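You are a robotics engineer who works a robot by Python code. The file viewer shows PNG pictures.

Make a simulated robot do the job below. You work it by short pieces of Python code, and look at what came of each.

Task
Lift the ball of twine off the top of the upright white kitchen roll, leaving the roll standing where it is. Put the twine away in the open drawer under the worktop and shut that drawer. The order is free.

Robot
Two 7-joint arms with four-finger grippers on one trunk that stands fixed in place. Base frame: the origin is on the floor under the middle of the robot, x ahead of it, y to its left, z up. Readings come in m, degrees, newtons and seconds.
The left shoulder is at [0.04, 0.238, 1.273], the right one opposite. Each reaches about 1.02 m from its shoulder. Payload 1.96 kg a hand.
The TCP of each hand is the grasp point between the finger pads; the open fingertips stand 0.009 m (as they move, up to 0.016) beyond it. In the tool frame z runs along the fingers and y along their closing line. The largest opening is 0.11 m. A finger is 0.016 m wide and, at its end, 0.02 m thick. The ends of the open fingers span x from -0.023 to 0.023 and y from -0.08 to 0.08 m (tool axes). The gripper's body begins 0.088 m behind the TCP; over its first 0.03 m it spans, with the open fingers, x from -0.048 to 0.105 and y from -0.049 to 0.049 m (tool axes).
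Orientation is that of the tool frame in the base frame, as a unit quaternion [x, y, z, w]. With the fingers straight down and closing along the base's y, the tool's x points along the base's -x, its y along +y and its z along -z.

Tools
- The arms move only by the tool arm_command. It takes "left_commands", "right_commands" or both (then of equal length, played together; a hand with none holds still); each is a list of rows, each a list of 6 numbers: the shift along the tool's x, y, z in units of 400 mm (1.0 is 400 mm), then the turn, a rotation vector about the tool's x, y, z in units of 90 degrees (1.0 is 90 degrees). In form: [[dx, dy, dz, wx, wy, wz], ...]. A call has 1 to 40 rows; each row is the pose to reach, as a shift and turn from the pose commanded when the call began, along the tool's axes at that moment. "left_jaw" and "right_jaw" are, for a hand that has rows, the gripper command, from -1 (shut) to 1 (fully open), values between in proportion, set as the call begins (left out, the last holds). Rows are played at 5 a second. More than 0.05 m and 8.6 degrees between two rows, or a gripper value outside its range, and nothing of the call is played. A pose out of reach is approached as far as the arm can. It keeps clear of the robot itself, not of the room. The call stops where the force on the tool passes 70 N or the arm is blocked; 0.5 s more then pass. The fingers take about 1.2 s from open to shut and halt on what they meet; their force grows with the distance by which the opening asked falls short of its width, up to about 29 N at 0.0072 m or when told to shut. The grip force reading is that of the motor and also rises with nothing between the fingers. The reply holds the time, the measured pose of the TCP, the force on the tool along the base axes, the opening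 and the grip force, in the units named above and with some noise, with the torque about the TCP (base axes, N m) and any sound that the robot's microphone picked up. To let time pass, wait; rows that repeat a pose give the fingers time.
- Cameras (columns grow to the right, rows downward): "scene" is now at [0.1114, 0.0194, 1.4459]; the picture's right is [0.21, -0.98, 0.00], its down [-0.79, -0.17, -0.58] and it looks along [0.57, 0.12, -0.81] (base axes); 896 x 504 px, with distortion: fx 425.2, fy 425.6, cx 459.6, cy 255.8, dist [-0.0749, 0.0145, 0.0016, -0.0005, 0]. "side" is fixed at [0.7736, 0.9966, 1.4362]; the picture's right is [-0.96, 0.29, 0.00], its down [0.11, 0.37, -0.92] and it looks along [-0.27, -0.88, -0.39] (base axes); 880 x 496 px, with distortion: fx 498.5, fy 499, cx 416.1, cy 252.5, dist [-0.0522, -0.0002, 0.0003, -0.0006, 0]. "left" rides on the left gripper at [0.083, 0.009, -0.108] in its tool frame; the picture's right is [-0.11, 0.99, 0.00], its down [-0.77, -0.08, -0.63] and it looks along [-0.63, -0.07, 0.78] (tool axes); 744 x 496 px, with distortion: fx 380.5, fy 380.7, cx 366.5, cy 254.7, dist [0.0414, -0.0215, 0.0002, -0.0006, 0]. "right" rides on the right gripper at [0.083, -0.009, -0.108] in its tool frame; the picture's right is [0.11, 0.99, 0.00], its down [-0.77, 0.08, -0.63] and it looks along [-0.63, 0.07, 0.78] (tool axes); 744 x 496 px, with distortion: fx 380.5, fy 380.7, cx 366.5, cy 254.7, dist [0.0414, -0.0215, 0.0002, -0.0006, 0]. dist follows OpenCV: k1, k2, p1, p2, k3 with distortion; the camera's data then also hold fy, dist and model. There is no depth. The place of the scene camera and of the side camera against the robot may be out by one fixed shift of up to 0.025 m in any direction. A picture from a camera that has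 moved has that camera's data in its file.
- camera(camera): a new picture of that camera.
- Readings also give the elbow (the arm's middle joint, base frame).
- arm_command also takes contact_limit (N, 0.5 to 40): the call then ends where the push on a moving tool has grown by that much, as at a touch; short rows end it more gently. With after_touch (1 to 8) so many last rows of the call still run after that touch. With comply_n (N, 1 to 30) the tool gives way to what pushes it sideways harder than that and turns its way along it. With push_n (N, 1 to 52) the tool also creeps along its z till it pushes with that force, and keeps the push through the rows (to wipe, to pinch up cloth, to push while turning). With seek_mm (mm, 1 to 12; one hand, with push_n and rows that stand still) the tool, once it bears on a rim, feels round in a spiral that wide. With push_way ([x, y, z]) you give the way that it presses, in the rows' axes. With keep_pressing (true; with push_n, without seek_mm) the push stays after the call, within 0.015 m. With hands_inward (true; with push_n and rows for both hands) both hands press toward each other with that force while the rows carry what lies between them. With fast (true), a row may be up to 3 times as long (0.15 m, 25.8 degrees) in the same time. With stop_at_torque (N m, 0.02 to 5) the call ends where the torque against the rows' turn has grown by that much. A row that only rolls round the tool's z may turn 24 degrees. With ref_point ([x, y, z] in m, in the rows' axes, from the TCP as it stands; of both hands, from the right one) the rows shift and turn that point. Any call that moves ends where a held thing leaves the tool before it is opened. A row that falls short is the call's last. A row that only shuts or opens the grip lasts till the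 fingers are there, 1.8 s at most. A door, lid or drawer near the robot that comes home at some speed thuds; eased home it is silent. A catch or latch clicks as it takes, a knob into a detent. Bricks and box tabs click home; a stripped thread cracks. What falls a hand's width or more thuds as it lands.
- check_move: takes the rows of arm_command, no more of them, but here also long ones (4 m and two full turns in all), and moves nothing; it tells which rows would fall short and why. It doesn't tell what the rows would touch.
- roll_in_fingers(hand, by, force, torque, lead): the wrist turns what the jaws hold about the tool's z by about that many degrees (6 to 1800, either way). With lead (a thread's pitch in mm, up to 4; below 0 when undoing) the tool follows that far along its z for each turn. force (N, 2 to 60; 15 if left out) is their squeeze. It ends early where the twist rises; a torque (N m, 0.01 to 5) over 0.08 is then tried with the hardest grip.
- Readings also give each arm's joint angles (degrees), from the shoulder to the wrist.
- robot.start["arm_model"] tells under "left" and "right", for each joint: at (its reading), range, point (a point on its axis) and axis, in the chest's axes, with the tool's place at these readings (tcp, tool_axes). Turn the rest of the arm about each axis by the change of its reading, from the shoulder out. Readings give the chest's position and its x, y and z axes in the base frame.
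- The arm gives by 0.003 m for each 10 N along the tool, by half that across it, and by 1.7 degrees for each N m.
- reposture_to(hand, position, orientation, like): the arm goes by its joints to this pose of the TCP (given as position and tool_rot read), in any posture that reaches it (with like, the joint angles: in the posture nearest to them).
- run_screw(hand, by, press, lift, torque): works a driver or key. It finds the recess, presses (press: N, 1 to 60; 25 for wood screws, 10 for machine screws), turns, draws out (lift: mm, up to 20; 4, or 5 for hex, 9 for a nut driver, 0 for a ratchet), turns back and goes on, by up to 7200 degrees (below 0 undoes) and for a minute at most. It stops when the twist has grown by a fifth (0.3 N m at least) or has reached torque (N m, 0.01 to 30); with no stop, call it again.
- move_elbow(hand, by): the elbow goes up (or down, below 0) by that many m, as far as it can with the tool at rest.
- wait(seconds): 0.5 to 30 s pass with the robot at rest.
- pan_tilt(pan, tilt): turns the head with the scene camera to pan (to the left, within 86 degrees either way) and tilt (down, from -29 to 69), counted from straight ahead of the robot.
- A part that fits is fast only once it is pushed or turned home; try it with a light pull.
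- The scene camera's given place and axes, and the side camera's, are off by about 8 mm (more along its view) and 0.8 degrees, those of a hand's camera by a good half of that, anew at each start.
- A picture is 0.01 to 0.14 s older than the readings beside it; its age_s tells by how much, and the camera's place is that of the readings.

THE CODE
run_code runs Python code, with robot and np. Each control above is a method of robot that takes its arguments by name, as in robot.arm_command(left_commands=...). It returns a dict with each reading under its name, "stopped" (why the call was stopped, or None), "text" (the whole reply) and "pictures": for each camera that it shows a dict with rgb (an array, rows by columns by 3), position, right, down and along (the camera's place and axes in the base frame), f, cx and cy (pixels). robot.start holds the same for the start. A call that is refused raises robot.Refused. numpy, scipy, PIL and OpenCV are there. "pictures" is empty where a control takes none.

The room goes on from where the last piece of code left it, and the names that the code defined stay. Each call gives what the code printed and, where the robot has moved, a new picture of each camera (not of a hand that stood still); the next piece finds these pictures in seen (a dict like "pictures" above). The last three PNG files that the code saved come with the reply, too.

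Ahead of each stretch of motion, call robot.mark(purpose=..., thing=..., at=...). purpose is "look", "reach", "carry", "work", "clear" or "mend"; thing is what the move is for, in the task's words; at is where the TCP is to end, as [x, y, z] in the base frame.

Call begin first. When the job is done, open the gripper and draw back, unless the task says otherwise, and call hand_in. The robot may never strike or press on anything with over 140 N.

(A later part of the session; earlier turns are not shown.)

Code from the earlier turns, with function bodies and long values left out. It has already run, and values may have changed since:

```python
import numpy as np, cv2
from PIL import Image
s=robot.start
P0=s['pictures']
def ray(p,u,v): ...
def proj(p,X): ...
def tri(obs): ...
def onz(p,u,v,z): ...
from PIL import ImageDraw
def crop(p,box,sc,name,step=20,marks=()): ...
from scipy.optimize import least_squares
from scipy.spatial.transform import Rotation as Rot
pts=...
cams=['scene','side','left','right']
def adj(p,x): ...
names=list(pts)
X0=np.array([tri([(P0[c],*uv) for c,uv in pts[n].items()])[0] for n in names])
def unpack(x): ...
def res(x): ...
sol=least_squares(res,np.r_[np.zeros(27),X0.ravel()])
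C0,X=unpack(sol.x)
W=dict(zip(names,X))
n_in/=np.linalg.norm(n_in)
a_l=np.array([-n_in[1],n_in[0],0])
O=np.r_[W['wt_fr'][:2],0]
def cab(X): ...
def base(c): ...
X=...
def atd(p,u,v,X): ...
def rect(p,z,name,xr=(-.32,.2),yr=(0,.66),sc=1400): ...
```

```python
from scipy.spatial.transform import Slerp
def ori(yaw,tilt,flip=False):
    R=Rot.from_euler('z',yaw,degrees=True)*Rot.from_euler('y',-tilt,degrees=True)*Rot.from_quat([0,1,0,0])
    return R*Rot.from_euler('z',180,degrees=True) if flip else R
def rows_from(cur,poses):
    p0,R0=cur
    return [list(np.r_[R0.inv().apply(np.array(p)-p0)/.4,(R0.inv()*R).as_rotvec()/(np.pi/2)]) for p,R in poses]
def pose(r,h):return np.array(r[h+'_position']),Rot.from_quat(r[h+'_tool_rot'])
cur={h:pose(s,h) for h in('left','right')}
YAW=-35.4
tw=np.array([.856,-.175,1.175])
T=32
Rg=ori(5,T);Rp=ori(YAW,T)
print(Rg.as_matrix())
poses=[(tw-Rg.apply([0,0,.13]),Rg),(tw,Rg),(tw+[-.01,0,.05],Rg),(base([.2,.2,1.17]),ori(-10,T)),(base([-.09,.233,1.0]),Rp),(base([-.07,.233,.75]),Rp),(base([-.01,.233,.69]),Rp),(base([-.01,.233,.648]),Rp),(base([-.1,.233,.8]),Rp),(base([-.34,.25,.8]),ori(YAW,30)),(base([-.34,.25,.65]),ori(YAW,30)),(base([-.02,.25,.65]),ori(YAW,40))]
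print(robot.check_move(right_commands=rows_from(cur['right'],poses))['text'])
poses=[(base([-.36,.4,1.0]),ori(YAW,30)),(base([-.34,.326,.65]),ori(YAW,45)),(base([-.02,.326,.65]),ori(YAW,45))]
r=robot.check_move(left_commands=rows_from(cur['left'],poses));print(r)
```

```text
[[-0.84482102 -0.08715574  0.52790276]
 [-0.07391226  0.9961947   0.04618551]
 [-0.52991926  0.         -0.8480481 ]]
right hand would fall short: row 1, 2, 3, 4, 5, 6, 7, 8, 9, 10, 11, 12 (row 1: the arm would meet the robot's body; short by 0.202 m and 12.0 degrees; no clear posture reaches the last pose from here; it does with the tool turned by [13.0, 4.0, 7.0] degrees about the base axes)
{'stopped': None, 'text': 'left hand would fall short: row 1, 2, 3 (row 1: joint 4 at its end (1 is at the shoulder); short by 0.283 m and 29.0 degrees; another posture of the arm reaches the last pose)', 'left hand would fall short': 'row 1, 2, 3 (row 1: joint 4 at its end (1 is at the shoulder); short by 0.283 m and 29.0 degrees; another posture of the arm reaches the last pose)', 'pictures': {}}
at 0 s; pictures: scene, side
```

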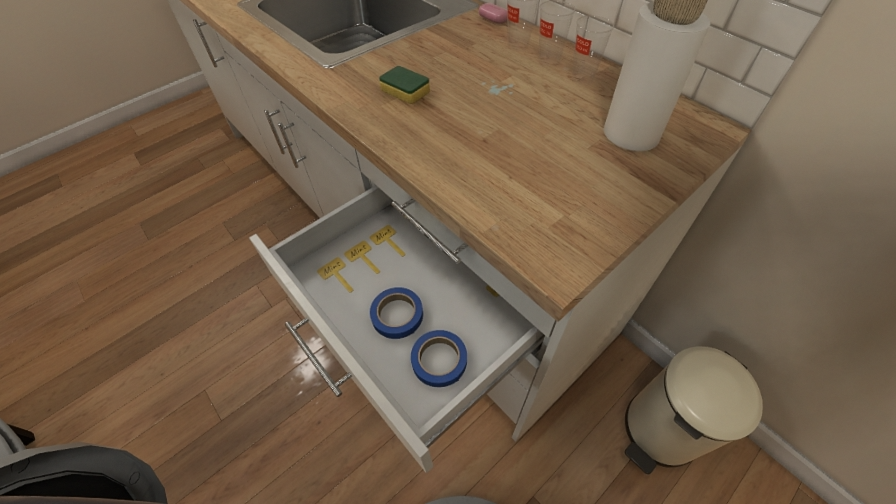

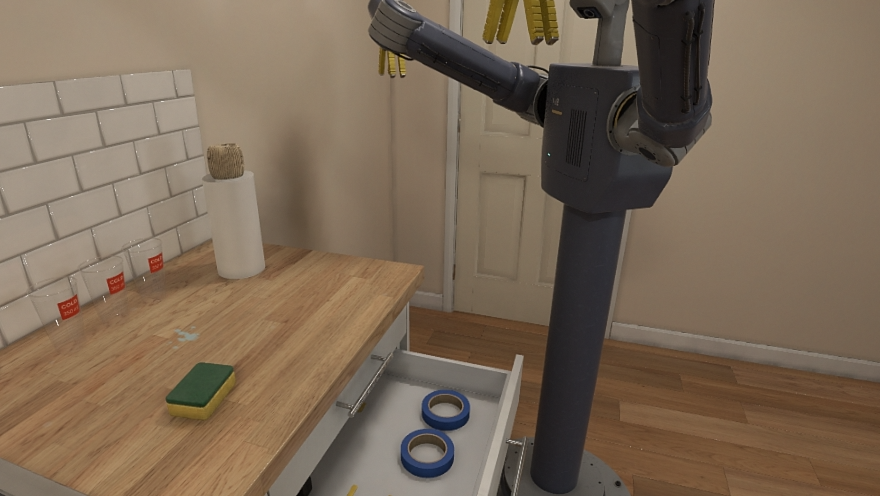

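```python
AM=s['arm_model'];CH=np.array(s['chest position'])
def fk(h,q,full=False):
    m=AM[h];R=np.eye(3);t=np.zeros(3);P=[]
    for i in range(7):
        p=np.array(m['point'][i]);a=np.array(m['axis'][i]);a=a/np.linalg.norm(a)
        P.append(R@p+t+CH)
        Ri=Rot.from_rotvec(a*np.radians(q[i]-m['at'][i])).as_matrix()
        t=t+R@(p-Ri@p);R=R@Ri
    pos=R@np.array(m['tcp'])+t+CH;Rt=Rot.from_matrix(R@np.array(m['tool_axes']).T)
    return (pos,Rt,P) if full else (pos,Rt)
def ik(h,p,R,q0,w=1e-4,fix=None):
    rg=np.array(AM[h]['range']);q0=np.clip(q0,rg[:,0]+1.1,rg[:,1]-1.1)
    def f(q):
        pp,RR=fk(h,q);r=np.r_[(pp-p)*10,(RR*R.inv()).as_rotvec()*3,(q-q0)*w]
        if fix:r=np.r_[r,(q[fix[0]]-fix[1])*.01]
        return r
    so=least_squares(f,q0,bounds=(rg[:,0]+1,rg[:,1]-1),max_nfev=80);pp,RR=fk(h,so.x)
    return so.x,np.linalg.norm(pp-p),np.degrees((RR*R.inv()).magnitude())
np.set_printoptions(precision=3,suppress=True,linewidth=170)
keys=dict(pre=(tw-Rg.apply([0,0,.13]),Rg),grasp=(tw,Rg),over=(base([-.09,.233,1.0]),Rp),place=(base([-.01,.233,.648]),Rp),push0=(base([-.34,.25,.65]),ori(YAW,30)),push1=(base([-.02,.25,.65]),ori(YAW,40)))
for k,(p,R) in keys.items():
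    print(k,p)
    for j3 in(-90,-60,-30,0,30):
        q,e,a=ik('right',p,R,np.array([70,10,j3,50,0,80,0.]),fix=(2,j3))
        print('  ',np.round(q),round(e,3),round(a,1),fk('right',q,1)[2][3])
```

```text
pre [ 0.787 -0.181  1.285]
   [108.  29. -90.  76. 110. -94.  72.] 0.0 0.0 [ 0.424 -0.423  1.399]
   [  92.   25.  -60.   76.  102. -119.   78.] 0.0 0.0 [ 0.452 -0.4    1.306]
   [  80.   13.  -30.   76.   95. -147.   83.] 0.0 0.0 [ 0.473 -0.324  1.226]
   [  75.   -7.    3.   75.   69. -163.   70.] 0.007 0.7 [ 0.474 -0.189  1.193]
   [  80.  -22.   29.   76.   24. -147.   34.] 0.0 0.0 [ 0.455 -0.088  1.227]
grasp [ 0.856 -0.175  1.175]
   [ 98.  23. -90.  64. 100. -83.  62.] 0.0 0.0 [ 0.456 -0.384  1.33 ]
   [  84.   20.  -60.   64.   87. -103.   63.] 0.0 0.0 [ 0.465 -0.363  1.247]
   [  74.   10.  -30.   64.   70. -120.   59.] 0.0 0.0 [ 0.47  -0.299  1.18 ]
   [  70.   -5.    0.   64.   44. -128.   44.] 0.0 0.0 [ 0.466 -0.201  1.154]
   [  74.  -19.   30.   64.    9. -119.   20.] 0.0 0.0 [ 0.454 -0.107  1.184]
over [0.488 0.178 1.   ]
   [  32.  -22.  -54.   95.   49. -163.  149.] 0.053 11.5 [ 0.266 -0.049  0.942]
   [  31.  -22.  -53.   96.   48. -163.  148.] 0.054 11.3 [ 0.264 -0.049  0.94 ]
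   [  36.  -22.  -55.   91.   89.  163. -171.] 0.061 10.7 [ 0.289 -0.048  0.959]
   [  36.  -22.  -55.   91.   89.  163. -171.] 0.061 10.7 [ 0.289 -0.048  0.959]
   [  36.  -22.  -54.   91.   89.  163. -171.] 0.062 10.7 [ 0.29  -0.049  0.959]
place [0.553 0.131 0.648]
   [  44.  -15.  -90.   49.   47. -100.  145.] 0.0 0.0 [ 0.33  -0.094  0.97 ]
   [  31.  -18.  -60.   49.  135.  100. -114.] 0.0 0.0 [ 0.264 -0.073  0.927]
   [  23.  -22.  -43.   52.  120.   96. -122.] 0.005 0.7 [ 0.222 -0.053  0.914]
   [  21.  -22.  -39.   55.  118.   94. -125.] 0.012 1.7 [ 0.209 -0.054  0.907]
   [  20.  -22.  -36.   57.  117.   93. -127.] 0.018 2.5 [ 0.2   -0.055  0.902]
push0 [0.294 0.337 0.65 ]
   [  21.  -22.  -90.   67.   35. -118.  162.] 0.066 9.6 [ 0.181 -0.043  0.9  ]
   [  17.  -22.  -85.   67.  130.  117. -102.] 0.066 9.6 [ 0.16  -0.043  0.893]
   [  14.  -22.  -81.   67.  126.  116. -105.] 0.068 9.9 [ 0.14  -0.043  0.887]
   [  11.  -22.  -77.   68.  122.  114. -107.] 0.07 10.2 [ 0.122 -0.044  0.883]
   [   8.  -22.  -74.   69.  119.  112. -109.] 0.073 10.6 [ 0.106 -0.044  0.88 ]
push1 [0.555 0.151 0.65 ]
   [ 41. -21. -90.  39. 156.  99. -95.] 0.0 0.0 [ 0.305 -0.047  0.973]
   [  31.  -22.  -63.   43.  129.   99. -108.] 0.004 0.6 [ 0.258 -0.046  0.938]
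   [  25.  -22.  -52.   48.  118.   96. -114.] 0.013 1.9 [ 0.229 -0.049  0.919]
   [  22.  -22.  -47.   52.  115.   94. -117.] 0.02 2.9 [ 0.212 -0.051  0.909]
   [  20.  -22.  -43.   54.  113.   92. -119.] 0.026 3.7 [ 0.201 -0.052  0.904]
at 0 s; pictures: none, as the robot has not moved
```

```python
for T in(32,36,40,45):
  for yg in(-27,):
    Rg=ori(yg,T);Rp=ori(YAW,T)
    poses=[(tw-Rg.apply([0,0,.13]),Rg),(tw,Rg),(tw+[-.012,.006,.035],Rg),(base([.2,.2,1.18]),Rg),(base([-.09,.233,1.0]),Rp),(base([-.07,.233,.76]),Rp),(base([-.01,.233,.69]),Rp),(base([-.01,.233,.648]),Rp),(base([-.1,.233,.8]),Rp),(base([-.34,.326,.8]),Rp),(base([-.34,.326,.65]),Rp),(base([-.02,.326,.65]),ori(YAW,45))]
    print(T,yg,robot.check_move(left_commands=rows_from(cur['left'],poses))['text'])
    if T in(36,40):
        q=np.array(s['left_joint angles']);pp,RR=cur['left']
        for p,R in poses:
            sl=Slerp([0,1],Rot.concatenate([RR,R]))
            for t in(.33,.66,1):q,e,a=ik('left',pp+(p-pp)*t,sl(t),q)
            pp,RR=p,R
            print('  ',np.round(q),round(e,3),round(a,1),fk('left',q,1)[2][3])
```

```text
32 -27 left hand would fall short: row 1, 2, 3, 4, 6, 7, 8, 9, 10 (row 1: joint 7 at its end (1 is at the shoulder); short by 0.017 m and 1.0 degrees; another posture of the arm reaches the last pose)
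36 -27 left hand would fall short: row 2, 3, 6, 7, 8, 9, 10 (row 2: joint 7 at its end (1 is at the shoulder); short by 0.055 m and 0.0 degrees; another posture of the arm reaches the last pose)
   [ 106.   -2.  -87.   55. -121.   83. -171.] 0.0 0.0 [0.464 0.189 1.393]
   [ 104.  -13. -115.   36.  -90.   59. -171.] 0.011 2.2 [0.456 0.111 1.363]
   [ 107.  -11. -114.   39.  -90.   61. -171.] 0.008 1.8 [0.453 0.122 1.388]
   [ 119.   16. -119.   95. -108.   53. -137.] 0.0 0.0 [0.427 0.332 1.468]
   [ 107.   50. -130.  139. -158.   56. -120.] 0.0 0.0 [0.337 0.561 1.339]
   [  29.   46.  -63.  113. -163.   61. -170.] 0.008 3.3 [0.211 0.537 0.993]
   [  32.   37.  -68.   97. -163.   53. -168.] 0.005 2.4 [0.248 0.48  0.965]
   [  28.   34.  -65.   91. -163.   48. -171.] 0.005 2.0 [0.232 0.46  0.941]
   [  27.   51.  -59.  122. -163.   66. -170.] 0.008 3.3 [0.193 0.562 1.012]
   [ -24.   82.  -28.  127. -163.   27. -153.] 0.0 0.0 [0.036 0.674 1.192]
   [ -11.   65.  -44.  106. -158.   19. -167.] 0.0 0.0 [0.024 0.63  1.066]
   [  28.   40.  -64.   84. -153.   27. -171.] 0.0 0.0 [0.222 0.497 0.962]
40 -27 left hand would fall short: row 2, 6, 7, 8, 9, 10 (row 2: joint 7 at its end (1 is at the shoulder); short by 0.006 m and 0.0 degrees; another posture of the arm reaches the last pose)
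   [ 104.    1.  -86.   63. -126.   80. -164.] 0.0 0.0 [0.469 0.215 1.384]
   [ 103.  -13. -114.   36.  -90.   56. -171.] 0.002 0.3 [0.457 0.111 1.358]
   [ 107.  -11. -114.   40.  -90.   58. -170.] 0.0 0.0 [0.454 0.125 1.387]
   [ 119.   17. -120.   98. -115.   50. -129.] 0.0 0.0 [0.425 0.339 1.468]
   [ 100.   54. -123.  140. -163.   59. -122.] 0.0 0.0 [0.321 0.579 1.303]
   [  24.   46.  -58.  113. -163.   56. -171.] 0.009 3.8 [0.189 0.537 0.981]
   [  27.   37.  -62.   97. -163.   48. -171.] 0.007 2.9 [0.223 0.479 0.948]
   [  25.   34.  -62.   90. -163.   43. -171.] 0.006 2.4 [0.216 0.462 0.933]
   [  22.   51.  -54.  121. -163.   61. -171.] 0.01 3.8 [0.171 0.563 1.001]
   [ -35.   79.  -17.  126. -163.   22. -154.] 0.0 0.0 [0.014 0.671 1.18 ]
   [ -14.   64.  -40.  104. -156.   13. -167.] 0.0 0.0 [0.011 0.626 1.061]
   [  28.   40.  -64.   84. -153.   27. -171.] 0.0 0.0 [0.222 0.497 0.962]
45 -27 left hand would fall short: row 6, 7, 8, 9, 10 (row 6: joint 5 at its end (1 is at the shoulder); short by 0.227 m and 0.0 degrees; another posture of the arm reaches the last pose)
at 0 s; pictures: scene, side
```

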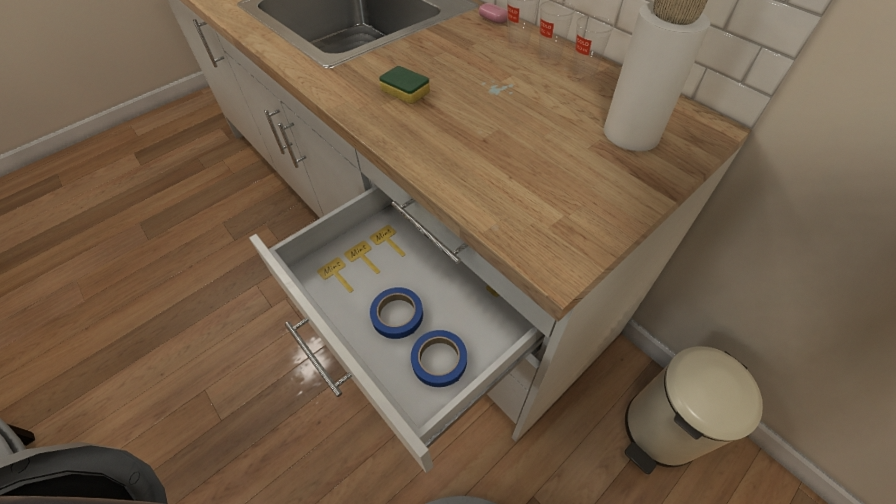

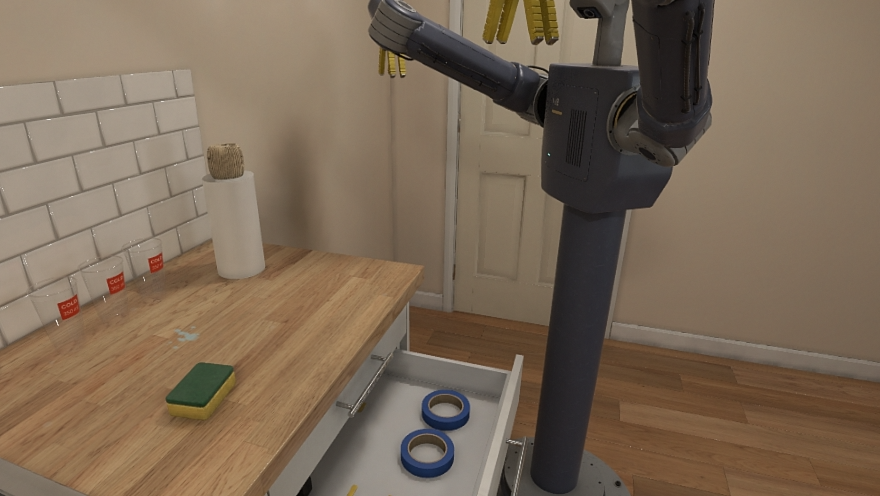

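```python
for nm,p,opts in [('grasp',tw,[(-27,36),(-15,38),(-5,40),(-40,38)]),('over',base([-.08,.233,.93]),[(-35,35),(-15,35),(-55,35)]),('place',base([-.01,.233,.648]),[(-35,35),(-15,35),(-55,35)]),('push0',base([-.33,.326,.65]),[(-35,20),(-35,35)]),('push1',base([-.02,.326,.65]),[(-35,35)])]:
  for y,T in opts:
    print(nm,y,T)
    for j3 in(-110,-90,-70,-45):
        q,e,a=ik('left',p,ori(y,T),np.array([70,10,j3,50,-130,60,-150.]),fix=(2,j3))
        q2,e2,a2=ik('left',p,ori(y,T),np.array([70,10,j3,50,20,-60,-10.]),fix=(2,j3))
        print('  ',np.round(q),round(e,3),round(a,1),'|',np.round(q2),round(e2,3),fk('left',q2,1)[2][3])
```

```text
grasp -27 36
   [ 103.  -12. -111.   36.  -95.   60. -171.] 0.011 2.2 | [ 101.  -18. -110.   21.  126.  -66.   31.] 0.0 [0.447 0.072 1.337]
   [  99.  -11.  -96.   38. -114.   67. -171.] 0.012 2.6 | [ 97. -17. -90.  21. 106. -71.  33.] 0.0 [0.449 0.074 1.324]
   [  95.  -10.  -85.   41. -128.   72. -171.] 0.015 3.5 | [ 94. -18. -70.  21.  88. -76.  34.] 0.0 [0.45  0.071 1.31 ]
   [  91.   -9.  -76.   43. -139.   76. -171.] 0.017 4.9 | [ 90. -20. -45.  21.  65. -82.  32.] 0.0 [0.447 0.062 1.295]
grasp -15 38
   [ 101.  -18. -110.   25. -102.   66. -165.] 0.0 0.0 | [ 101.  -18. -110.   25.  114.  -66.   51.] 0.0 [0.445 0.068 1.341]
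   [  97.  -18.  -90.   25. -125.   73. -168.] 0.0 0.0 | [ 97. -18. -90.  25.  96. -73.  53.] 0.0 [0.449 0.072 1.322]
   [  92.  -17.  -71.   28. -147.   79. -171.] 0.001 0.3 | [ 93. -18. -70.  25.  78. -79.  52.] 0.0 [0.449 0.068 1.302]
   [  88.  -17.  -60.   33. -162.   84. -171.] 0.005 2.1 | [ 88. -21. -45.  25.  55. -84.  49.] 0.0 [0.445 0.056 1.282]
grasp -5 40
   [ 100.  -21. -110.   23. -111.   70. -154.] 0.0 0.0 | [ 100.  -21. -110.   23.  108.  -70.   64.] 0.0 [0.436 0.047 1.334]
   [  97.  -21.  -90.   23. -133.   76. -157.] 0.0 0.0 | [ 97. -21. -90.  23.  89. -76.  65.] 0.0 [0.44  0.05  1.318]
   [  93.  -21.  -70.   23. -155.   81. -162.] 0.0 0.0 | [ 93. -21. -70.  23.  71. -81.  64.] 0.0 [0.44  0.047 1.302]
   [  91.  -22.  -61.   22. -163.   82. -165.] 0.002 0.8 | [ 87. -22. -47.  28.  50. -87.  63.] 0.003 [0.442 0.049 1.273]
grasp -40 38
   [ 104.   -6. -112.   49.  -92.   49. -171.] 0.024 5.9 | [ 101.  -14. -110.   24.  134.  -61.   13.] 0.0 [0.456 0.098 1.339]
   [ 101.   -4. -103.   50. -104.   55. -171.] 0.025 6.2 | [ 97. -14. -90.  24. 114. -67.  16.] 0.0 [0.46  0.101 1.321]
   [  97.   -4.  -95.   51. -114.   59. -171.] 0.026 6.8 | [ 93. -14. -70.  24.  95. -73.  18.] 0.0 [0.46  0.098 1.303]
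   [  94.   -3.  -87.   53. -124.   64. -171.] 0.028 7.8 | [ 88. -17. -45.  24.  73. -80.  17.] 0.0 [0.457 0.086 1.284]
over -35 35
   [  82.   53. -110.  133. -162.   64. -134.] 0.0 0.0 | [  82.   53. -110.  133.   53.  -64.   81.] 0.0 [0.328 0.571 1.219]
   [  66.   54.  -90.  133. -161.   73. -147.] 0.0 0.0 | [ 66.  54. -90. 133.  59. -73.  73.] 0.0 [0.3   0.578 1.156]
   [  50.   53.  -70.  133. -163.   83. -161.] 0.0 0.0 | [ 50.  53. -70. 133.  65. -83.  67.] 0.0 [0.272 0.571 1.093]
   [  39.   50.  -55.  133. -163.   89. -171.] 0.003 1.0 | [ 31.  45. -45. 133.  71. -98.  59.] 0.0 [0.232 0.533 1.003]
over -15 35
   [  88.   46. -115.  133. -163.   77. -115.] 0.014 4.9 | [  81.   47. -110.  136.   55.  -86.  113.] 0.0 [0.36  0.538 1.209]
   [  77.   50. -100.  133. -163.   83. -126.] 0.015 5.5 | [ 65.  49. -90. 136.  59. -95. 105.] 0.0 [0.327 0.548 1.137]
   [  67.   51.  -87.  133. -163.   87. -136.] 0.017 6.4 | [  49.   47.  -70.  136.   63. -104.   97.] 0.0 [0.292 0.538 1.066]
   [  55.   52.  -71.  132. -163.   91. -146.] 0.021 7.7 | [  30.   38.  -45.  136.   68. -119.   87.] 0.0 [0.241 0.49  0.968]
over -55 35
   [  83.   56. -110.  128. -140.   48. -161.] 0.0 0.0 | [  83.   56. -110.  128.   65.  -48.   44.] 0.0 [0.311 0.586 1.23 ]
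   [  70.   57.  -93.  128. -140.   57. -171.] 0.001 0.3 | [ 68.  57. -90. 128.  72. -58.  38.] 0.0 [0.287 0.592 1.172]
   [  65.   57.  -87.  129. -143.   60. -171.] 0.005 1.8 | [ 52.  56. -70. 128.  77. -69.  34.] 0.0 [0.263 0.586 1.113]
   [  60.   57.  -81.  130. -146.   64. -171.] 0.008 3.5 | [ 34.  49. -45. 128.  83. -86.  31.] 0.0 [0.232 0.554 1.028]
place -35 35
   [  51.   36. -100.   90. -163.   38. -139.] 0.008 3.6 | [  55.   34. -110.   92.   23.  -40.   80.] 0.0 [0.348 0.462 1.045]
   [  41.   36.  -86.   90. -163.   43. -152.] 0.006 2.6 | [ 43.  36. -90.  92.  32. -44.  60.] 0.0 [0.296 0.472 0.996]
   [  31.   35.  -69.   91. -163.   48. -167.] 0.005 2.1 | [ 30.  34. -70.  92.  38. -50.  43.] 0.0 [0.243 0.462 0.948]
   [  28.   34.  -65.   91. -163.   49. -171.] 0.005 2.3 | [ 16.  27. -45.  92.  42. -59.  23.] 0.0 [0.176 0.415 0.889]
place -15 35
   [  60.   30. -111.   88. -163.   49. -116.] 0.023 10.2 | [  54.   31. -110.   94.   24.  -59.  107.] 0.0 [0.354 0.439 1.032]
   [  50.   33.  -96.   88. -163.   50. -130.] 0.024 10.3 | [ 41.  33. -90.  94.  26. -62.  90.] 0.0 [0.298 0.45  0.981]
   [  40.   34.  -81.   88. -163.   52. -143.] 0.024 10.7 | [ 29.  31. -70.  94.  27. -65.  74.] 0.0 [0.24  0.439 0.931]
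   [  29.   32.  -63.   88. -163.   53. -159.] 0.026 11.4 | [ 14.  23. -45.  94.  26. -68.  52.] 0.0 [0.165 0.387 0.874]
place -55 35
   [  57.   36. -110.   87. -148.   23. -155.] 0.0 0.0 | [  57.   36. -110.   87.   43.  -22.   36.] 0.0 [0.351 0.47  1.057]
   [  49.   37.  -97.   88. -145.   29. -171.] 0.001 0.7 | [ 45.  37. -90.  87.  56. -32.  16.] 0.0 [0.303 0.479 1.01 ]
   [  46.   37.  -92.   89. -149.   32. -171.] 0.004 2.1 | [ 33.  36. -70.  87.  61. -43.   4.] 0.0 [0.256 0.47  0.962]
   [  42.   38.  -88.   90. -153.   34. -171.] 0.007 3.7 | [ 20.  28. -45.  87.  63. -59.  -8.] 0.0 [0.197 0.427 0.903]
push0 -35 20
   [  44.   68. -106.  109. -163.   33. -146.] 0.003 1.3 | [  46.   67. -110.  109.   27.  -34.   58.] 0.0 [0.175 0.634 1.127]
   [  31.   68.  -90.  109. -163.   37. -153.] 0.0 0.0 | [ 31.  68. -90. 109.  36. -37.  46.] 0.0 [0.139 0.637 1.106]
   [  15.   67.  -70.  109. -158.   41. -166.] 0.0 0.0 | [ 15.  67. -70. 109.  43. -41.  36.] 0.0 [0.103 0.634 1.084]
   [   5.   66.  -57.  110. -159.   45. -171.] 0.003 1.3 | [ -3.  63. -45. 109.  51. -49.  23.] 0.0 [0.053 0.619 1.047]
push0 -35 35
   [  24.   70.  -85.  104. -163.   14. -145.] 0.012 5.3 | [  40.   69. -110.  106.  -26.  -23.  100.] 0.0 [0.151 0.64  1.122]
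   [  14.   70.  -73.  104. -163.   16. -150.] 0.008 3.6 | [ 25.  70. -90. 106. -12. -20.  80.] 0.0 [0.116 0.642 1.107]
   [   3.   68.  -61.  105. -163.   18. -155.] 0.004 1.7 | [  9.  69. -70. 106.   7. -19.  56.] 0.0 [0.081 0.64  1.09 ]
   [  -9.   65.  -45.  106. -158.   22. -168.] 0.0 0.0 | [ -9.  65. -45. 106.  34. -22.  23.] 0.0 [0.031 0.627 1.061]
push1 -35 35
   [  57.   39. -109.   84. -163.   26. -129.] 0.0 0.1 | [  58.   39. -110.   84.   29.  -26.   65.] 0.0 [0.34  0.493 1.069]
   [  46.   41.  -90.   84. -154.   32. -154.] 0.0 0.0 | [ 46.  41. -90.  84.  42. -32.  43.] 0.0 [0.297 0.501 1.025]
   [  35.   40.  -72.   85. -152.   40. -171.] 0.0 0.2 | [ 34.  39. -70.  84.  49. -41.  27.] 0.0 [0.254 0.493 0.98 ]
   [  32.   39.  -67.   86. -156.   42. -171.] 0.004 1.9 | [ 21.  32. -45.  84.  53. -53.  12.] 0.0 [0.202 0.455 0.921]
at 0 s; pictures: none, as the robot has not moved
```

```python
for yg,Tg in[(-18,40)]:
  for yp in(-42,-46,-50,-55):
   for Tp in(35,):
    Rg=ori(yg,Tg);Rp=ori(yp,Tp)
    poses=[(tw-Rg.apply([0,0,.12]),Rg),(tw+Rg.apply([0,0,.005]),Rg),(tw+[-.005,.002,.035],Rg),(base([.25,.19,1.19]),ori(-30,38)),(base([0.03,.233,1.04]),Rp),(base([-.075,.233,.94]),Rp),(base([-.07,.233,.76]),Rp),(base([-.01,.233,.69]),Rp),(base([-.01,.233,.648]),Rp),(base([-.1,.233,.78]),Rp),(base([-.34,.326,.78]),ori(yp,20)),(base([-.34,.326,.65]),ori(yp,25)),(base([-.02,.326,.65]),ori(yp,35))]
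    print(yg,Tg,yp,Tp,robot.check_move(left_commands=rows_from(cur['left'],poses))['text'])
```

```text
-18 40 -42 35 every row is in reach
-18 40 -46 35 every row is in reach
-18 40 -50 35 every row is in reach
-18 40 -55 35 every row is in reach
at 0 s; pictures: scene, side
```

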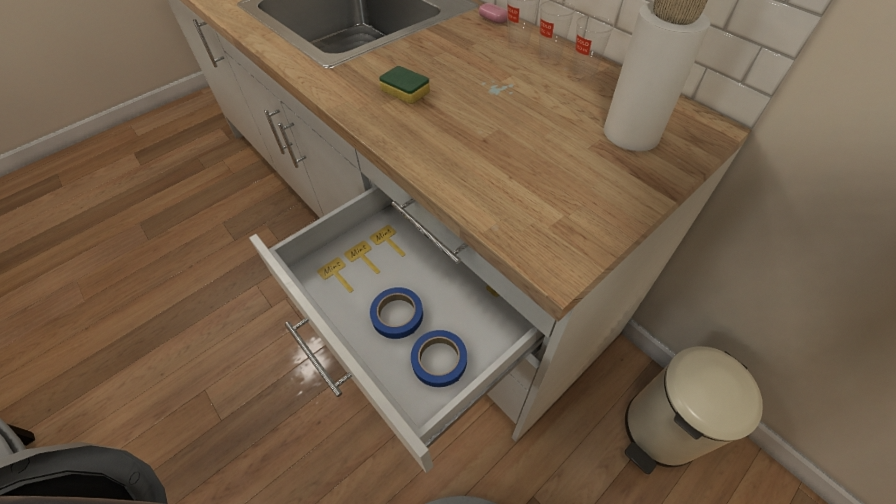

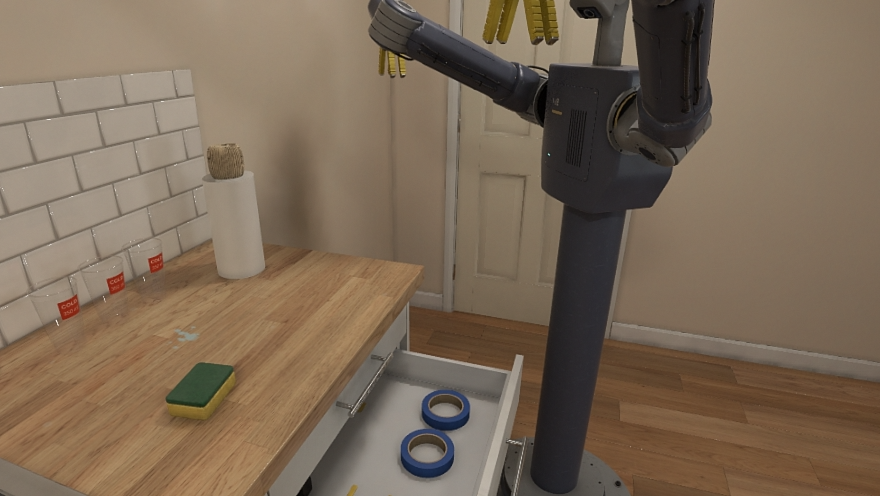

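```python
from scipy.interpolate import PchipInterpolator
def path(start,wps,step=.043,dang=7.,ramp=2.):
    P=[np.array(start[0])]+[np.array(w[0]) for w in wps];Rs=[start[1]]+[w[1] for w in wps]
    L=[0]
    for i in range(1,len(P)):L.append(L[-1]+max(np.linalg.norm(P[i]-P[i-1])/step,np.degrees((Rs[i-1].inv()*Rs[i]).magnitude())/dang,1e-3))
    fp=PchipInterpolator(L,np.array([cab(p) for p in P]));fr=PchipInterpolator(L,np.array([(Rs[0].inv()*R).as_rotvec() for R in Rs]))
    u=np.linspace(0,L[-1],600);dl=np.maximum(np.linalg.norm(np.diff(fp(u),axis=0),axis=1)/step,np.degrees(np.linalg.norm(np.diff(fr(u),axis=0),axis=1))/dang)+1e-9
    S=np.r_[0,np.cumsum(dl)];n=int(np.ceil(S[-1]+ramp))
    tt=np.linspace(0,n,1000);v=np.minimum(1,np.minimum(tt,n-tt)/ramp);c=np.cumsum(v);c=c/c[-1]*S[-1]
    uu=np.interp(np.interp(np.arange(1,n+1),tt,c),S,u)
    return [(base(fp(x)),Rs[0]*Rot.from_rotvec(fr(x))) for x in uu]
def show(r):
    print('\n'.join(l for l in r['text'].split('\n') if not l.startswith(('right','chest','head'))));print('cab',cab(r['left_position']))
def go(poses,**kw):
    global last
    r=robot.arm_command(left_commands=rows_from(cur['left'],poses),**kw)
    cur['left']=poses[-1] if not r['stopped'] else pose(r,'left')
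    last=r;show(r);return r
Rg=ori(-18,39)
pre=tw-Rg.apply([0,0,.085])
pp=path(cur['left'],[(tw-Rg.apply([0,0,.16])+[-.03,.015,0],ori(-17,38)),(pre,Rg)])
ck=robot.check_move(left_commands=rows_from(cur['left'],pp+[(tw+Rg.apply([0,0,.008]),Rg),(tw+[0,0,.03],Rg)]))['text'];print(len(pp),ck)
if ck.startswith('every'):
    robot.mark(purpose='reach',thing='ball of twine',at=list(tw))
    r=go(pp,left_jaw=1);print(pre,Rg.as_quat())
```

```text
17 every row is in reach
clock: 3.9
left_position: [0.8052, -0.1604, 1.241]
left_tool_rot: [0.148, 0.932, -0.05, 0.328]
left_wrist_force: [0.8, 0.5, 1.3]
left_ft_torque: [0.02, 0.0, 0.0]
left_width: 0.1099
left_grasp_force: 0.0
left_joint angles: [102.8, -6.2, -89.5, 52.0, -128.7, 80.7, -158.6]
left_elbow: [0.4659, 0.1565, 1.3693]
left joints allow a turn about the tool's z of: [20.0, -340.0]
cab [0.365 0.141 1.241]
[ 0.805 -0.158  1.241] [ 0.147  0.931 -0.052  0.33 ]
at 4 s; pictures: scene, left, side
```

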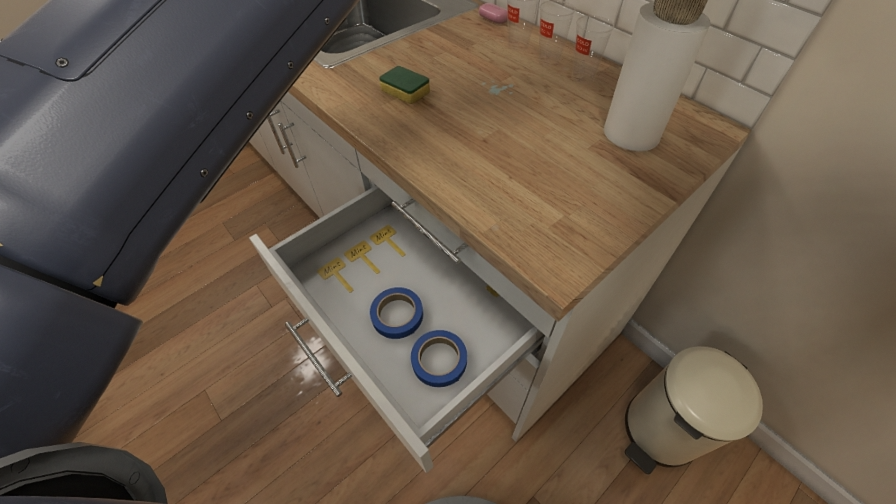

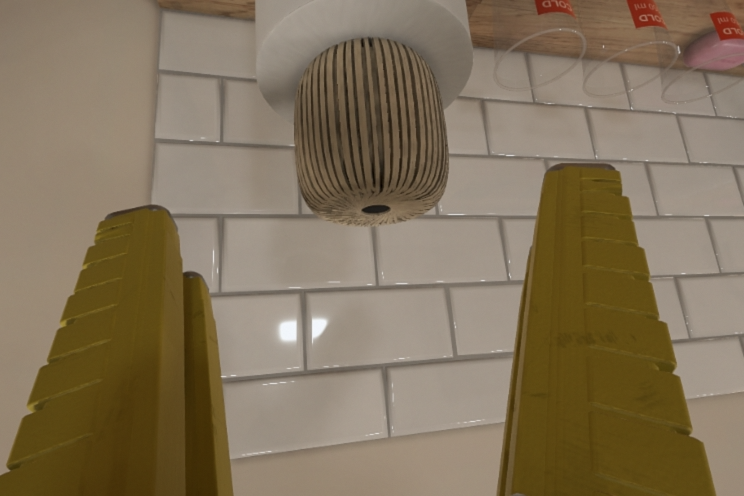

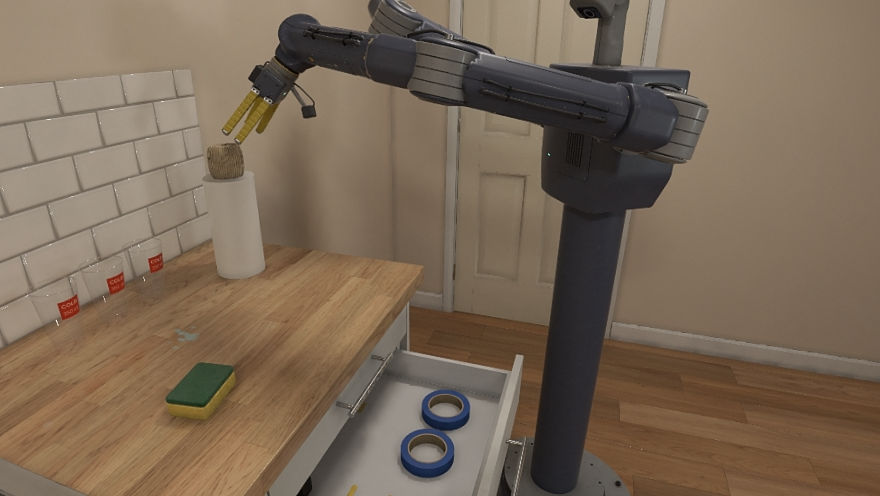

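```python
L1=seen['left'];S1=dict(C0['side']);S1['rgb']=seen['side']['rgb']
print({k:v for k,v in L1.items() if k!='rgb'})
X,e=tri([(L1,375.5,209),(S1,224,145.3)]);print('top hole',X,e)
o,d1=ray(L1,294.5,140);_,d2=ray(L1,448.5,140)
ang=np.arccos(d1@d2)/2;dm=(d1+d2)/np.linalg.norm(d1+d2)
Xc=atd(L1,371.5,137,X);print('mid',Xc,'diam',2*np.sin(ang)*np.linalg.norm(Xc-o))
th=np.linspace(0,2*np.pi,40)
def circ(c,r,z):return np.c_[c[0]+r*np.cos(th),c[1]+r*np.sin(th),z+0*th]
mk=np.r_[circ(W['rolltop'],.0525,1.139),circ(tw,.036,1.175)]
crop(L1,(220,0,520,260),4,'a.png',marks=proj(L1,mk))
p,R=pose(last,'left')
ft=[p+R.apply([x,y,.009]) for x in(-.015,.015) for y in(-.066,.066)]+[p+R.apply([.083,.009,-.108])]
crop(S1,(190,0,350,200),6,'b.png',marks=proj(S1,np.r_[mk,ft]))
```

```text
{'position': array([ 0.682, -0.11 ,  1.273]), 'right': array([0.386, 0.92 , 0.07 ]), 'down': array([ 0.171, -0.146,  0.975]), 'along': array([ 0.907, -0.364, -0.214]), 'f': 380.5, 'cx': 366.5, 'cy': 254.7, 'fy': 380.7, 'dist': array([ 0.041, -0.021,  0.   , -0.001,  0.   ]), 'model': 'radial', 'age_s': 0.105}
top hole [ 0.852 -0.172  1.209] [array([-0.1, -2.4]), array([-0.3, -0.5])]
mid [ 0.853 -0.171  1.17 ] diam 0.07892971999611735
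at 4 s; pictures: a.png, b.png
```

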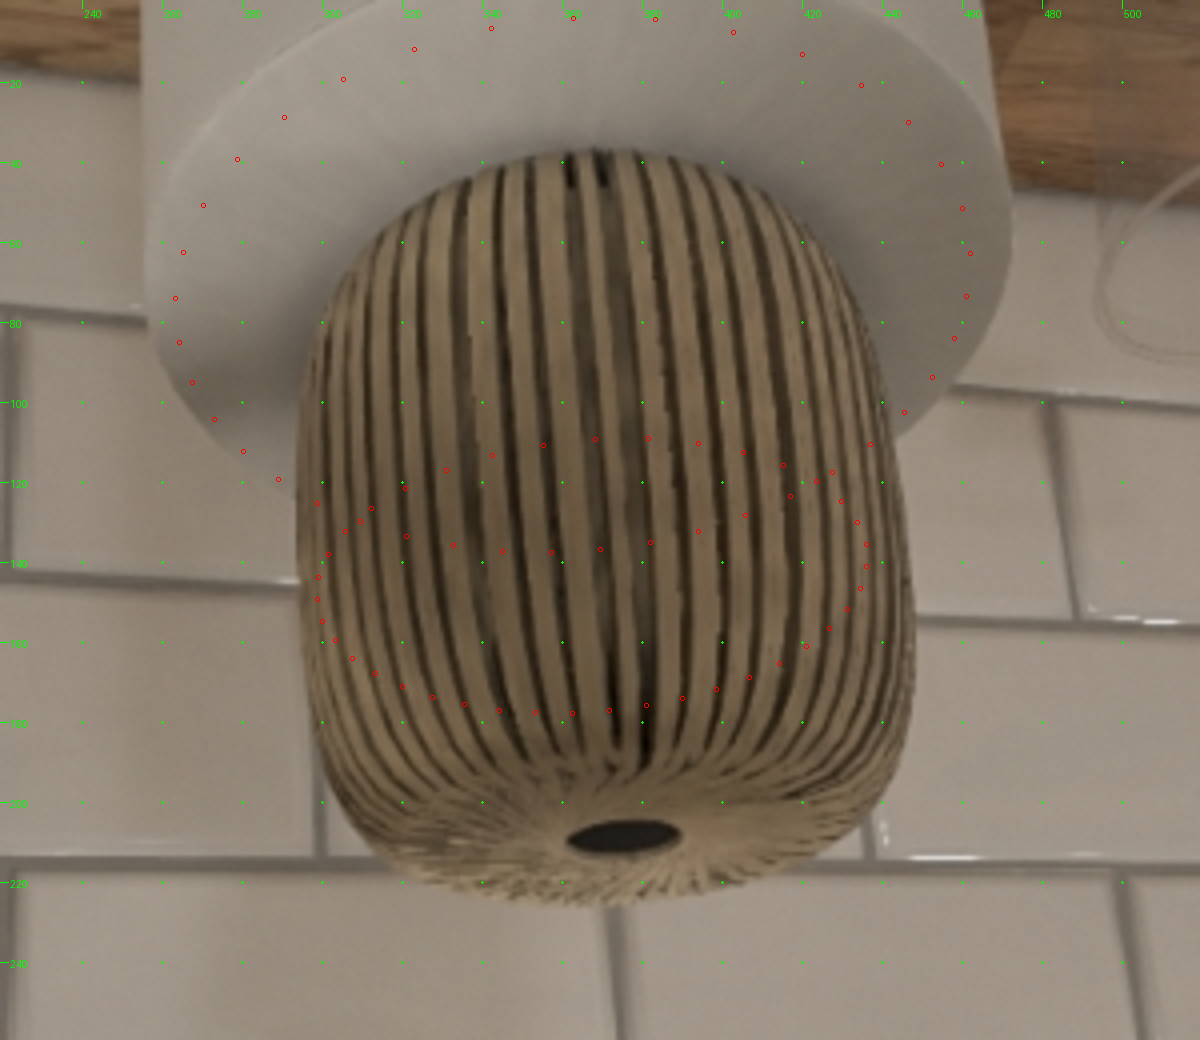

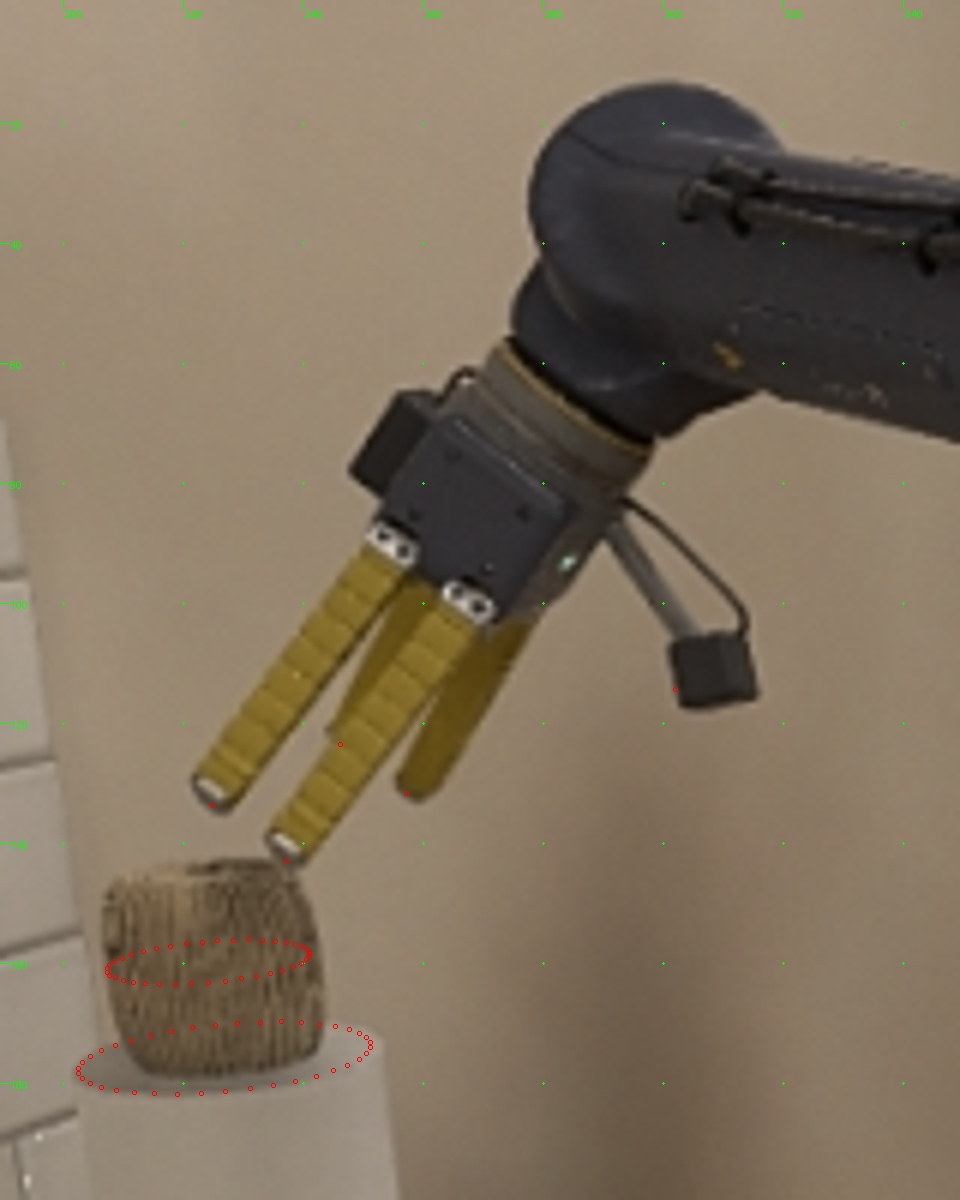

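```python
cur['left']=(np.array([.8052,-.1603,1.241]),Rot.from_euler('z',-.2,degrees=True)*Rg)
Rg=cur['left'][1]
g=np.array([.853,-.1715,1.178])+Rg.apply([0,0,.006])
pp=path(cur['left'],[(g,Rg)],step=.022)
ck=robot.check_move(left_commands=rows_from(cur['left'],pp))['text'];print(len(pp),ck,g)
if ck.startswith('every'):
    robot.mark(purpose='reach',thing='ball of twine',at=list(g))
    r=go(pp)
    if not r['stopped'] and np.linalg.norm(np.array(r['left_position'])-g)<.003 and np.linalg.norm(r['left_wrist_force'])<3:
        r=go([cur['left']],left_jaw=-1)
```

```text
6 every row is in reach [ 0.857 -0.173  1.173]
clock: 5.5
left_position: [0.8552, -0.172, 1.1744]
left_tool_rot: [0.147, 0.931, -0.052, 0.329]
left_wrist_force: [-0.8, 0.0, 0.3]
left_ft_torque: [0.0, 0.01, -0.02]
left_width: 0.1099
left_grasp_force: 0.0
left_joint angles: [96.3, -14.5, -88.9, 31.2, -126.1, 71.8, -167.6]
left_elbow: [0.4556, 0.0959, 1.3183]
left joints allow a turn about the tool's z of: [0.0, -350.0]
cab [0.412 0.161 1.174]
clock: 7.1
left_position: [0.8554, -0.1719, 1.1745]
left_tool_rot: [0.147, 0.931, -0.052, 0.329]
left_wrist_force: [0.0, 0.5, 0.2]
left_mean force: [0.01, 0.09, 0.18]
left_ft_torque: [0.02, 0.04, 0.01]
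left_width: 0.0695
left_grasp_force: 28.7
left_joint angles: [96.3, -14.5, -89.0, 31.2, -126.1, 71.8, -167.6]
left_elbow: [0.4591, 0.0956, 1.3211]
left joints allow a turn about the tool's z of: [0.0, -350.0]
cab [0.412 0.161 1.175]
at 7 s; pictures: scene, left, side
```

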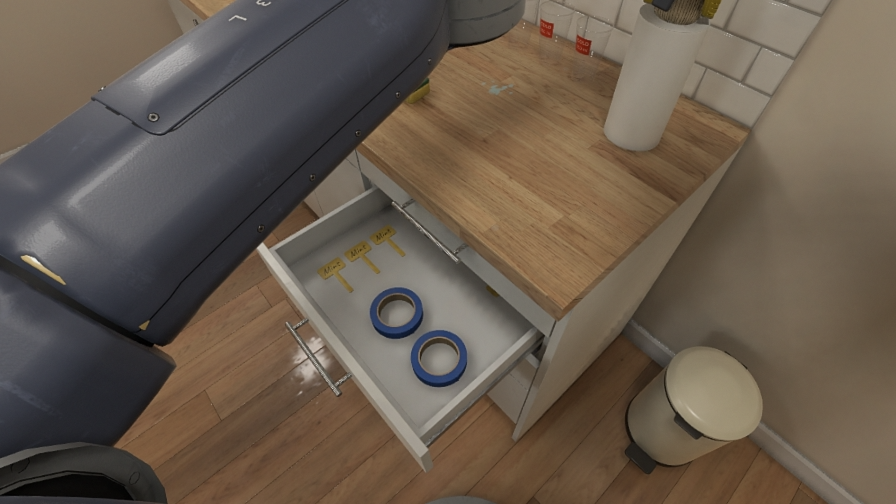

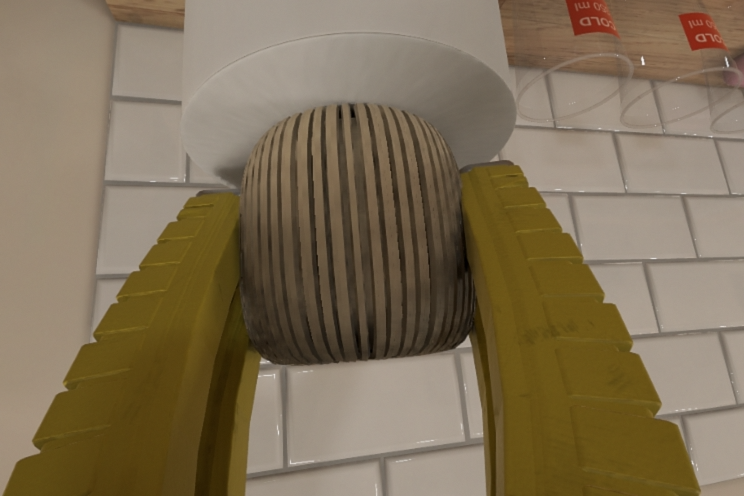

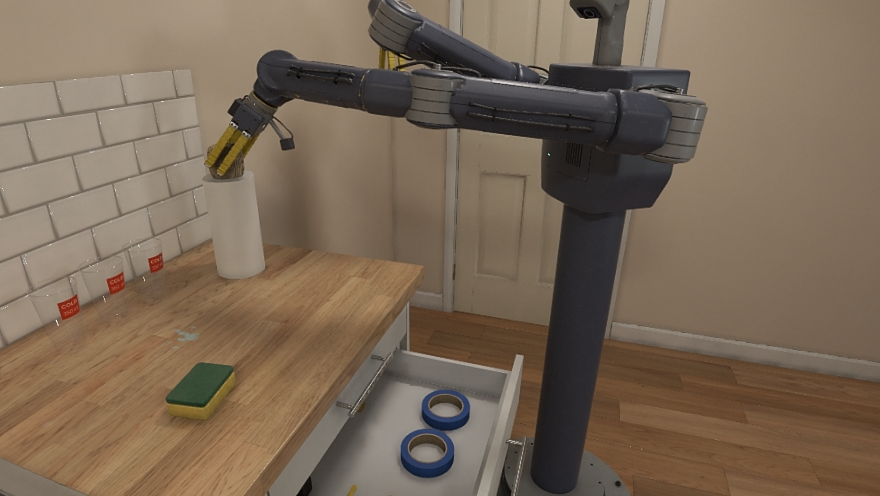

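```python
G1=seen['left'];pg,Rgm=pose(last,'left')
def boxpts(x,y,z,n=5):return np.array([[a,b,c] for a in np.linspace(*x,n) for b in np.linspace(*y,n) for c in np.linspace(*z,2*n)])
ballW=np.concatenate([circ([.853,-.1715],r,z) for r,z in[(.028,1.139),(.036,1.15),(.039,1.174),(.036,1.198),(.028,1.209)]])
sph=np.random.RandomState(0).randn(300,3);sph/=np.linalg.norm(sph,axis=1)[:,None]
parts=dict(ball=Rgm.inv().apply(ballW-pg),fing=boxpts((-.025,.025),(-.07,.07),(-.088,.013)),body=boxpts((-.05,.045),(-.049,.049),(-.17,-.088)),cam=boxpts((.07,.112),(-.02,.035),(-.14,-.095)),wrist=sph*.062+[0,0,-.228])
def dbox(P,lo,hi):return np.linalg.norm(np.maximum(np.maximum(np.array(lo)-P,P-np.array(hi)),0),axis=1)
def dcyl(P,c,r,zt):return np.hypot(np.maximum(np.linalg.norm(P[:,:2]-c,axis=1)-r,0),np.maximum(P[:,2]-zt,0))
obs=dict(top=lambda P:dbox(P,[0,0,.868],[.62,2,.91]),ufront=lambda P:dbox(P,[.038,0,.722],[.6,2,.87]),uh=lambda P:dbox(P,[-.006,.22,.793],[.04,.43,.805]),dfront=lambda P:dbox(P,[-.261,.027,.58],[-.228,.628,.72]),dh=lambda P:dbox(P,[-.305,.222,.645],[-.26,.43,.657]),tapes=lambda P:np.minimum(dcyl(P,[-.107,.162],.058,.638),dcyl(P,[-.107,.304],.058,.638)),roll=lambda P:dcyl(P,[.411,.16],.056,1.139))
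Mc=np.array([n_in,a_l,[0,0,1]])
def clear(pp,skip=()):
    out={}
    for i,(p,R) in enumerate(pp):
        for k,Q in parts.items():
            if k in skip:continue
            P=(p+R.apply(Q)-O)@Mc.T
            for o,f in obs.items():
                d=f(P).min()
                if o not in out or d<out[o][0]:out[o]=(round(float(d),3),k,i)
    return out
Rp=ori(-42,38)
wps=[(g+[-.004,.001,.028],Rg),(base([.33,.175,1.215]),ori(-22,39)),(base([.17,.205,1.145]),ori(-34,38.5)),(base([0.0,.233,1.03]),ori(-43,38)),(base([-.078,.233,.92]),ori(-44,38)),(base([-.074,.233,.79]),Rp),(base([-.04,.233,.715]),Rp),(base([-.012,.233,.683]),Rp)]
pp=path(cur['left'],wps)
fin=(base([-.008,.233,.646]),Rp)
print(len(pp),clear(pp),clear([fin]))
for p,R in pp:print(cab(p))
print(robot.check_move(left_commands=rows_from(cur['left'],pp+[fin]))['text'])
```

```text
23 {'top': (0.04, 'ball', 14), 'ufront': (0.023, 'ball', 22), 'uh': (0.018, 'body', 22), 'dfront': (0.032, 'cam', 20), 'dh': (0.096, 'cam', 20), 'tapes': (0.026, 'fing', 22), 'roll': (0.01, 'ball', 0)} {'top': (0.088, 'body', 0), 'ufront': (0.046, 'ball', 0), 'uh': (0.038, 'body', 0), 'dfront': (0.044, 'cam', 0), 'dh': (0.082, 'cam', 0), 'tapes': (0.008, 'fing', 0), 'roll': (0.333, 'ball', 0)}
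[0.413 0.16  1.184]
[0.397 0.162 1.208]
[0.356 0.17  1.214]
[0.314 0.178 1.214]
[0.274 0.186 1.202]
[0.237 0.193 1.184]
[0.2   0.2   1.162]
[0.164 0.206 1.142]
[0.127 0.213 1.121]
[0.091 0.221 1.1  ]
[0.056 0.227 1.077]
[0.023 0.232 1.051]
[-0.008  0.233  1.022]
[-0.039  0.233  0.992]
[-0.065  0.233  0.959]
[-0.078  0.233  0.919]
[-0.078  0.233  0.876]
[-0.076  0.233  0.834]
[-0.074  0.233  0.791]
[-0.062  0.233  0.751]
[-0.04   0.233  0.715]
[-0.019  0.233  0.69 ]
[-0.012  0.233  0.683]
every row is in reach
at 7 s; pictures: scene, side
```

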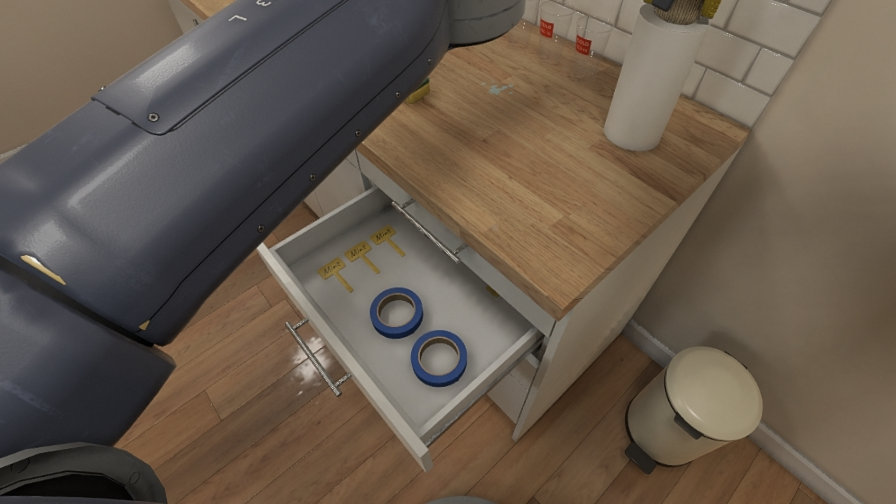

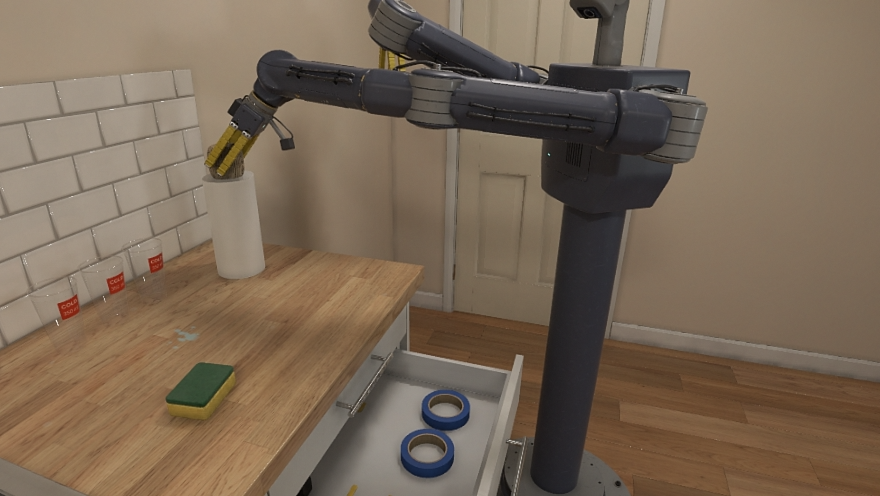

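```python
wps=[(g+[-.003,.001,.036],Rg),(base([.33,.175,1.222]),ori(-22,39)),(base([.17,.205,1.15]),ori(-34,38.5)),(base([0.0,.233,1.035]),ori(-43,38)),(base([-.08,.233,.925]),ori(-44,38)),(base([-.076,.233,.80]),Rp)]
pp=path(cur['left'],wps,ramp=2.5)
ck=robot.check_move(left_commands=rows_from(cur['left'],pp+[fin]))['text'];print(len(pp),ck,clear(pp))
if ck.startswith('every'):
    robot.mark(purpose='carry',thing='ball of twine',at=list(fin[0]))
    r=go(pp)
```

```text
21 every row is in reach {'top': (0.042, 'fing', 17), 'ufront': (0.077, 'ball', 20), 'uh': (0.033, 'ball', 20), 'dfront': (0.086, 'cam', 20), 'dh': (0.153, 'cam', 20), 'tapes': (0.126, 'ball', 20), 'roll': (0.007, 'ball', 0)}
clock: 12.0
left_position: [0.4984, 0.1718, 0.7988]
left_tool_rot: [0.339, 0.883, -0.116, 0.304]
left_wrist_force: [0.0, 0.3, -0.9]
left_ft_torque: [0.01, -0.04, 0.02]
left_width: 0.0695
left_grasp_force: 28.6
left_joint angles: [31.3, 49.6, -64.6, 119.5, -163.8, 61.3, -170.5]
left_elbow: [0.2084, 0.5554, 1.0117]
left joints allow a turn about the tool's z of: [0.0, -360.0]
cab [-0.078  0.234  0.799]
at 12 s; pictures: scene, left, side
```

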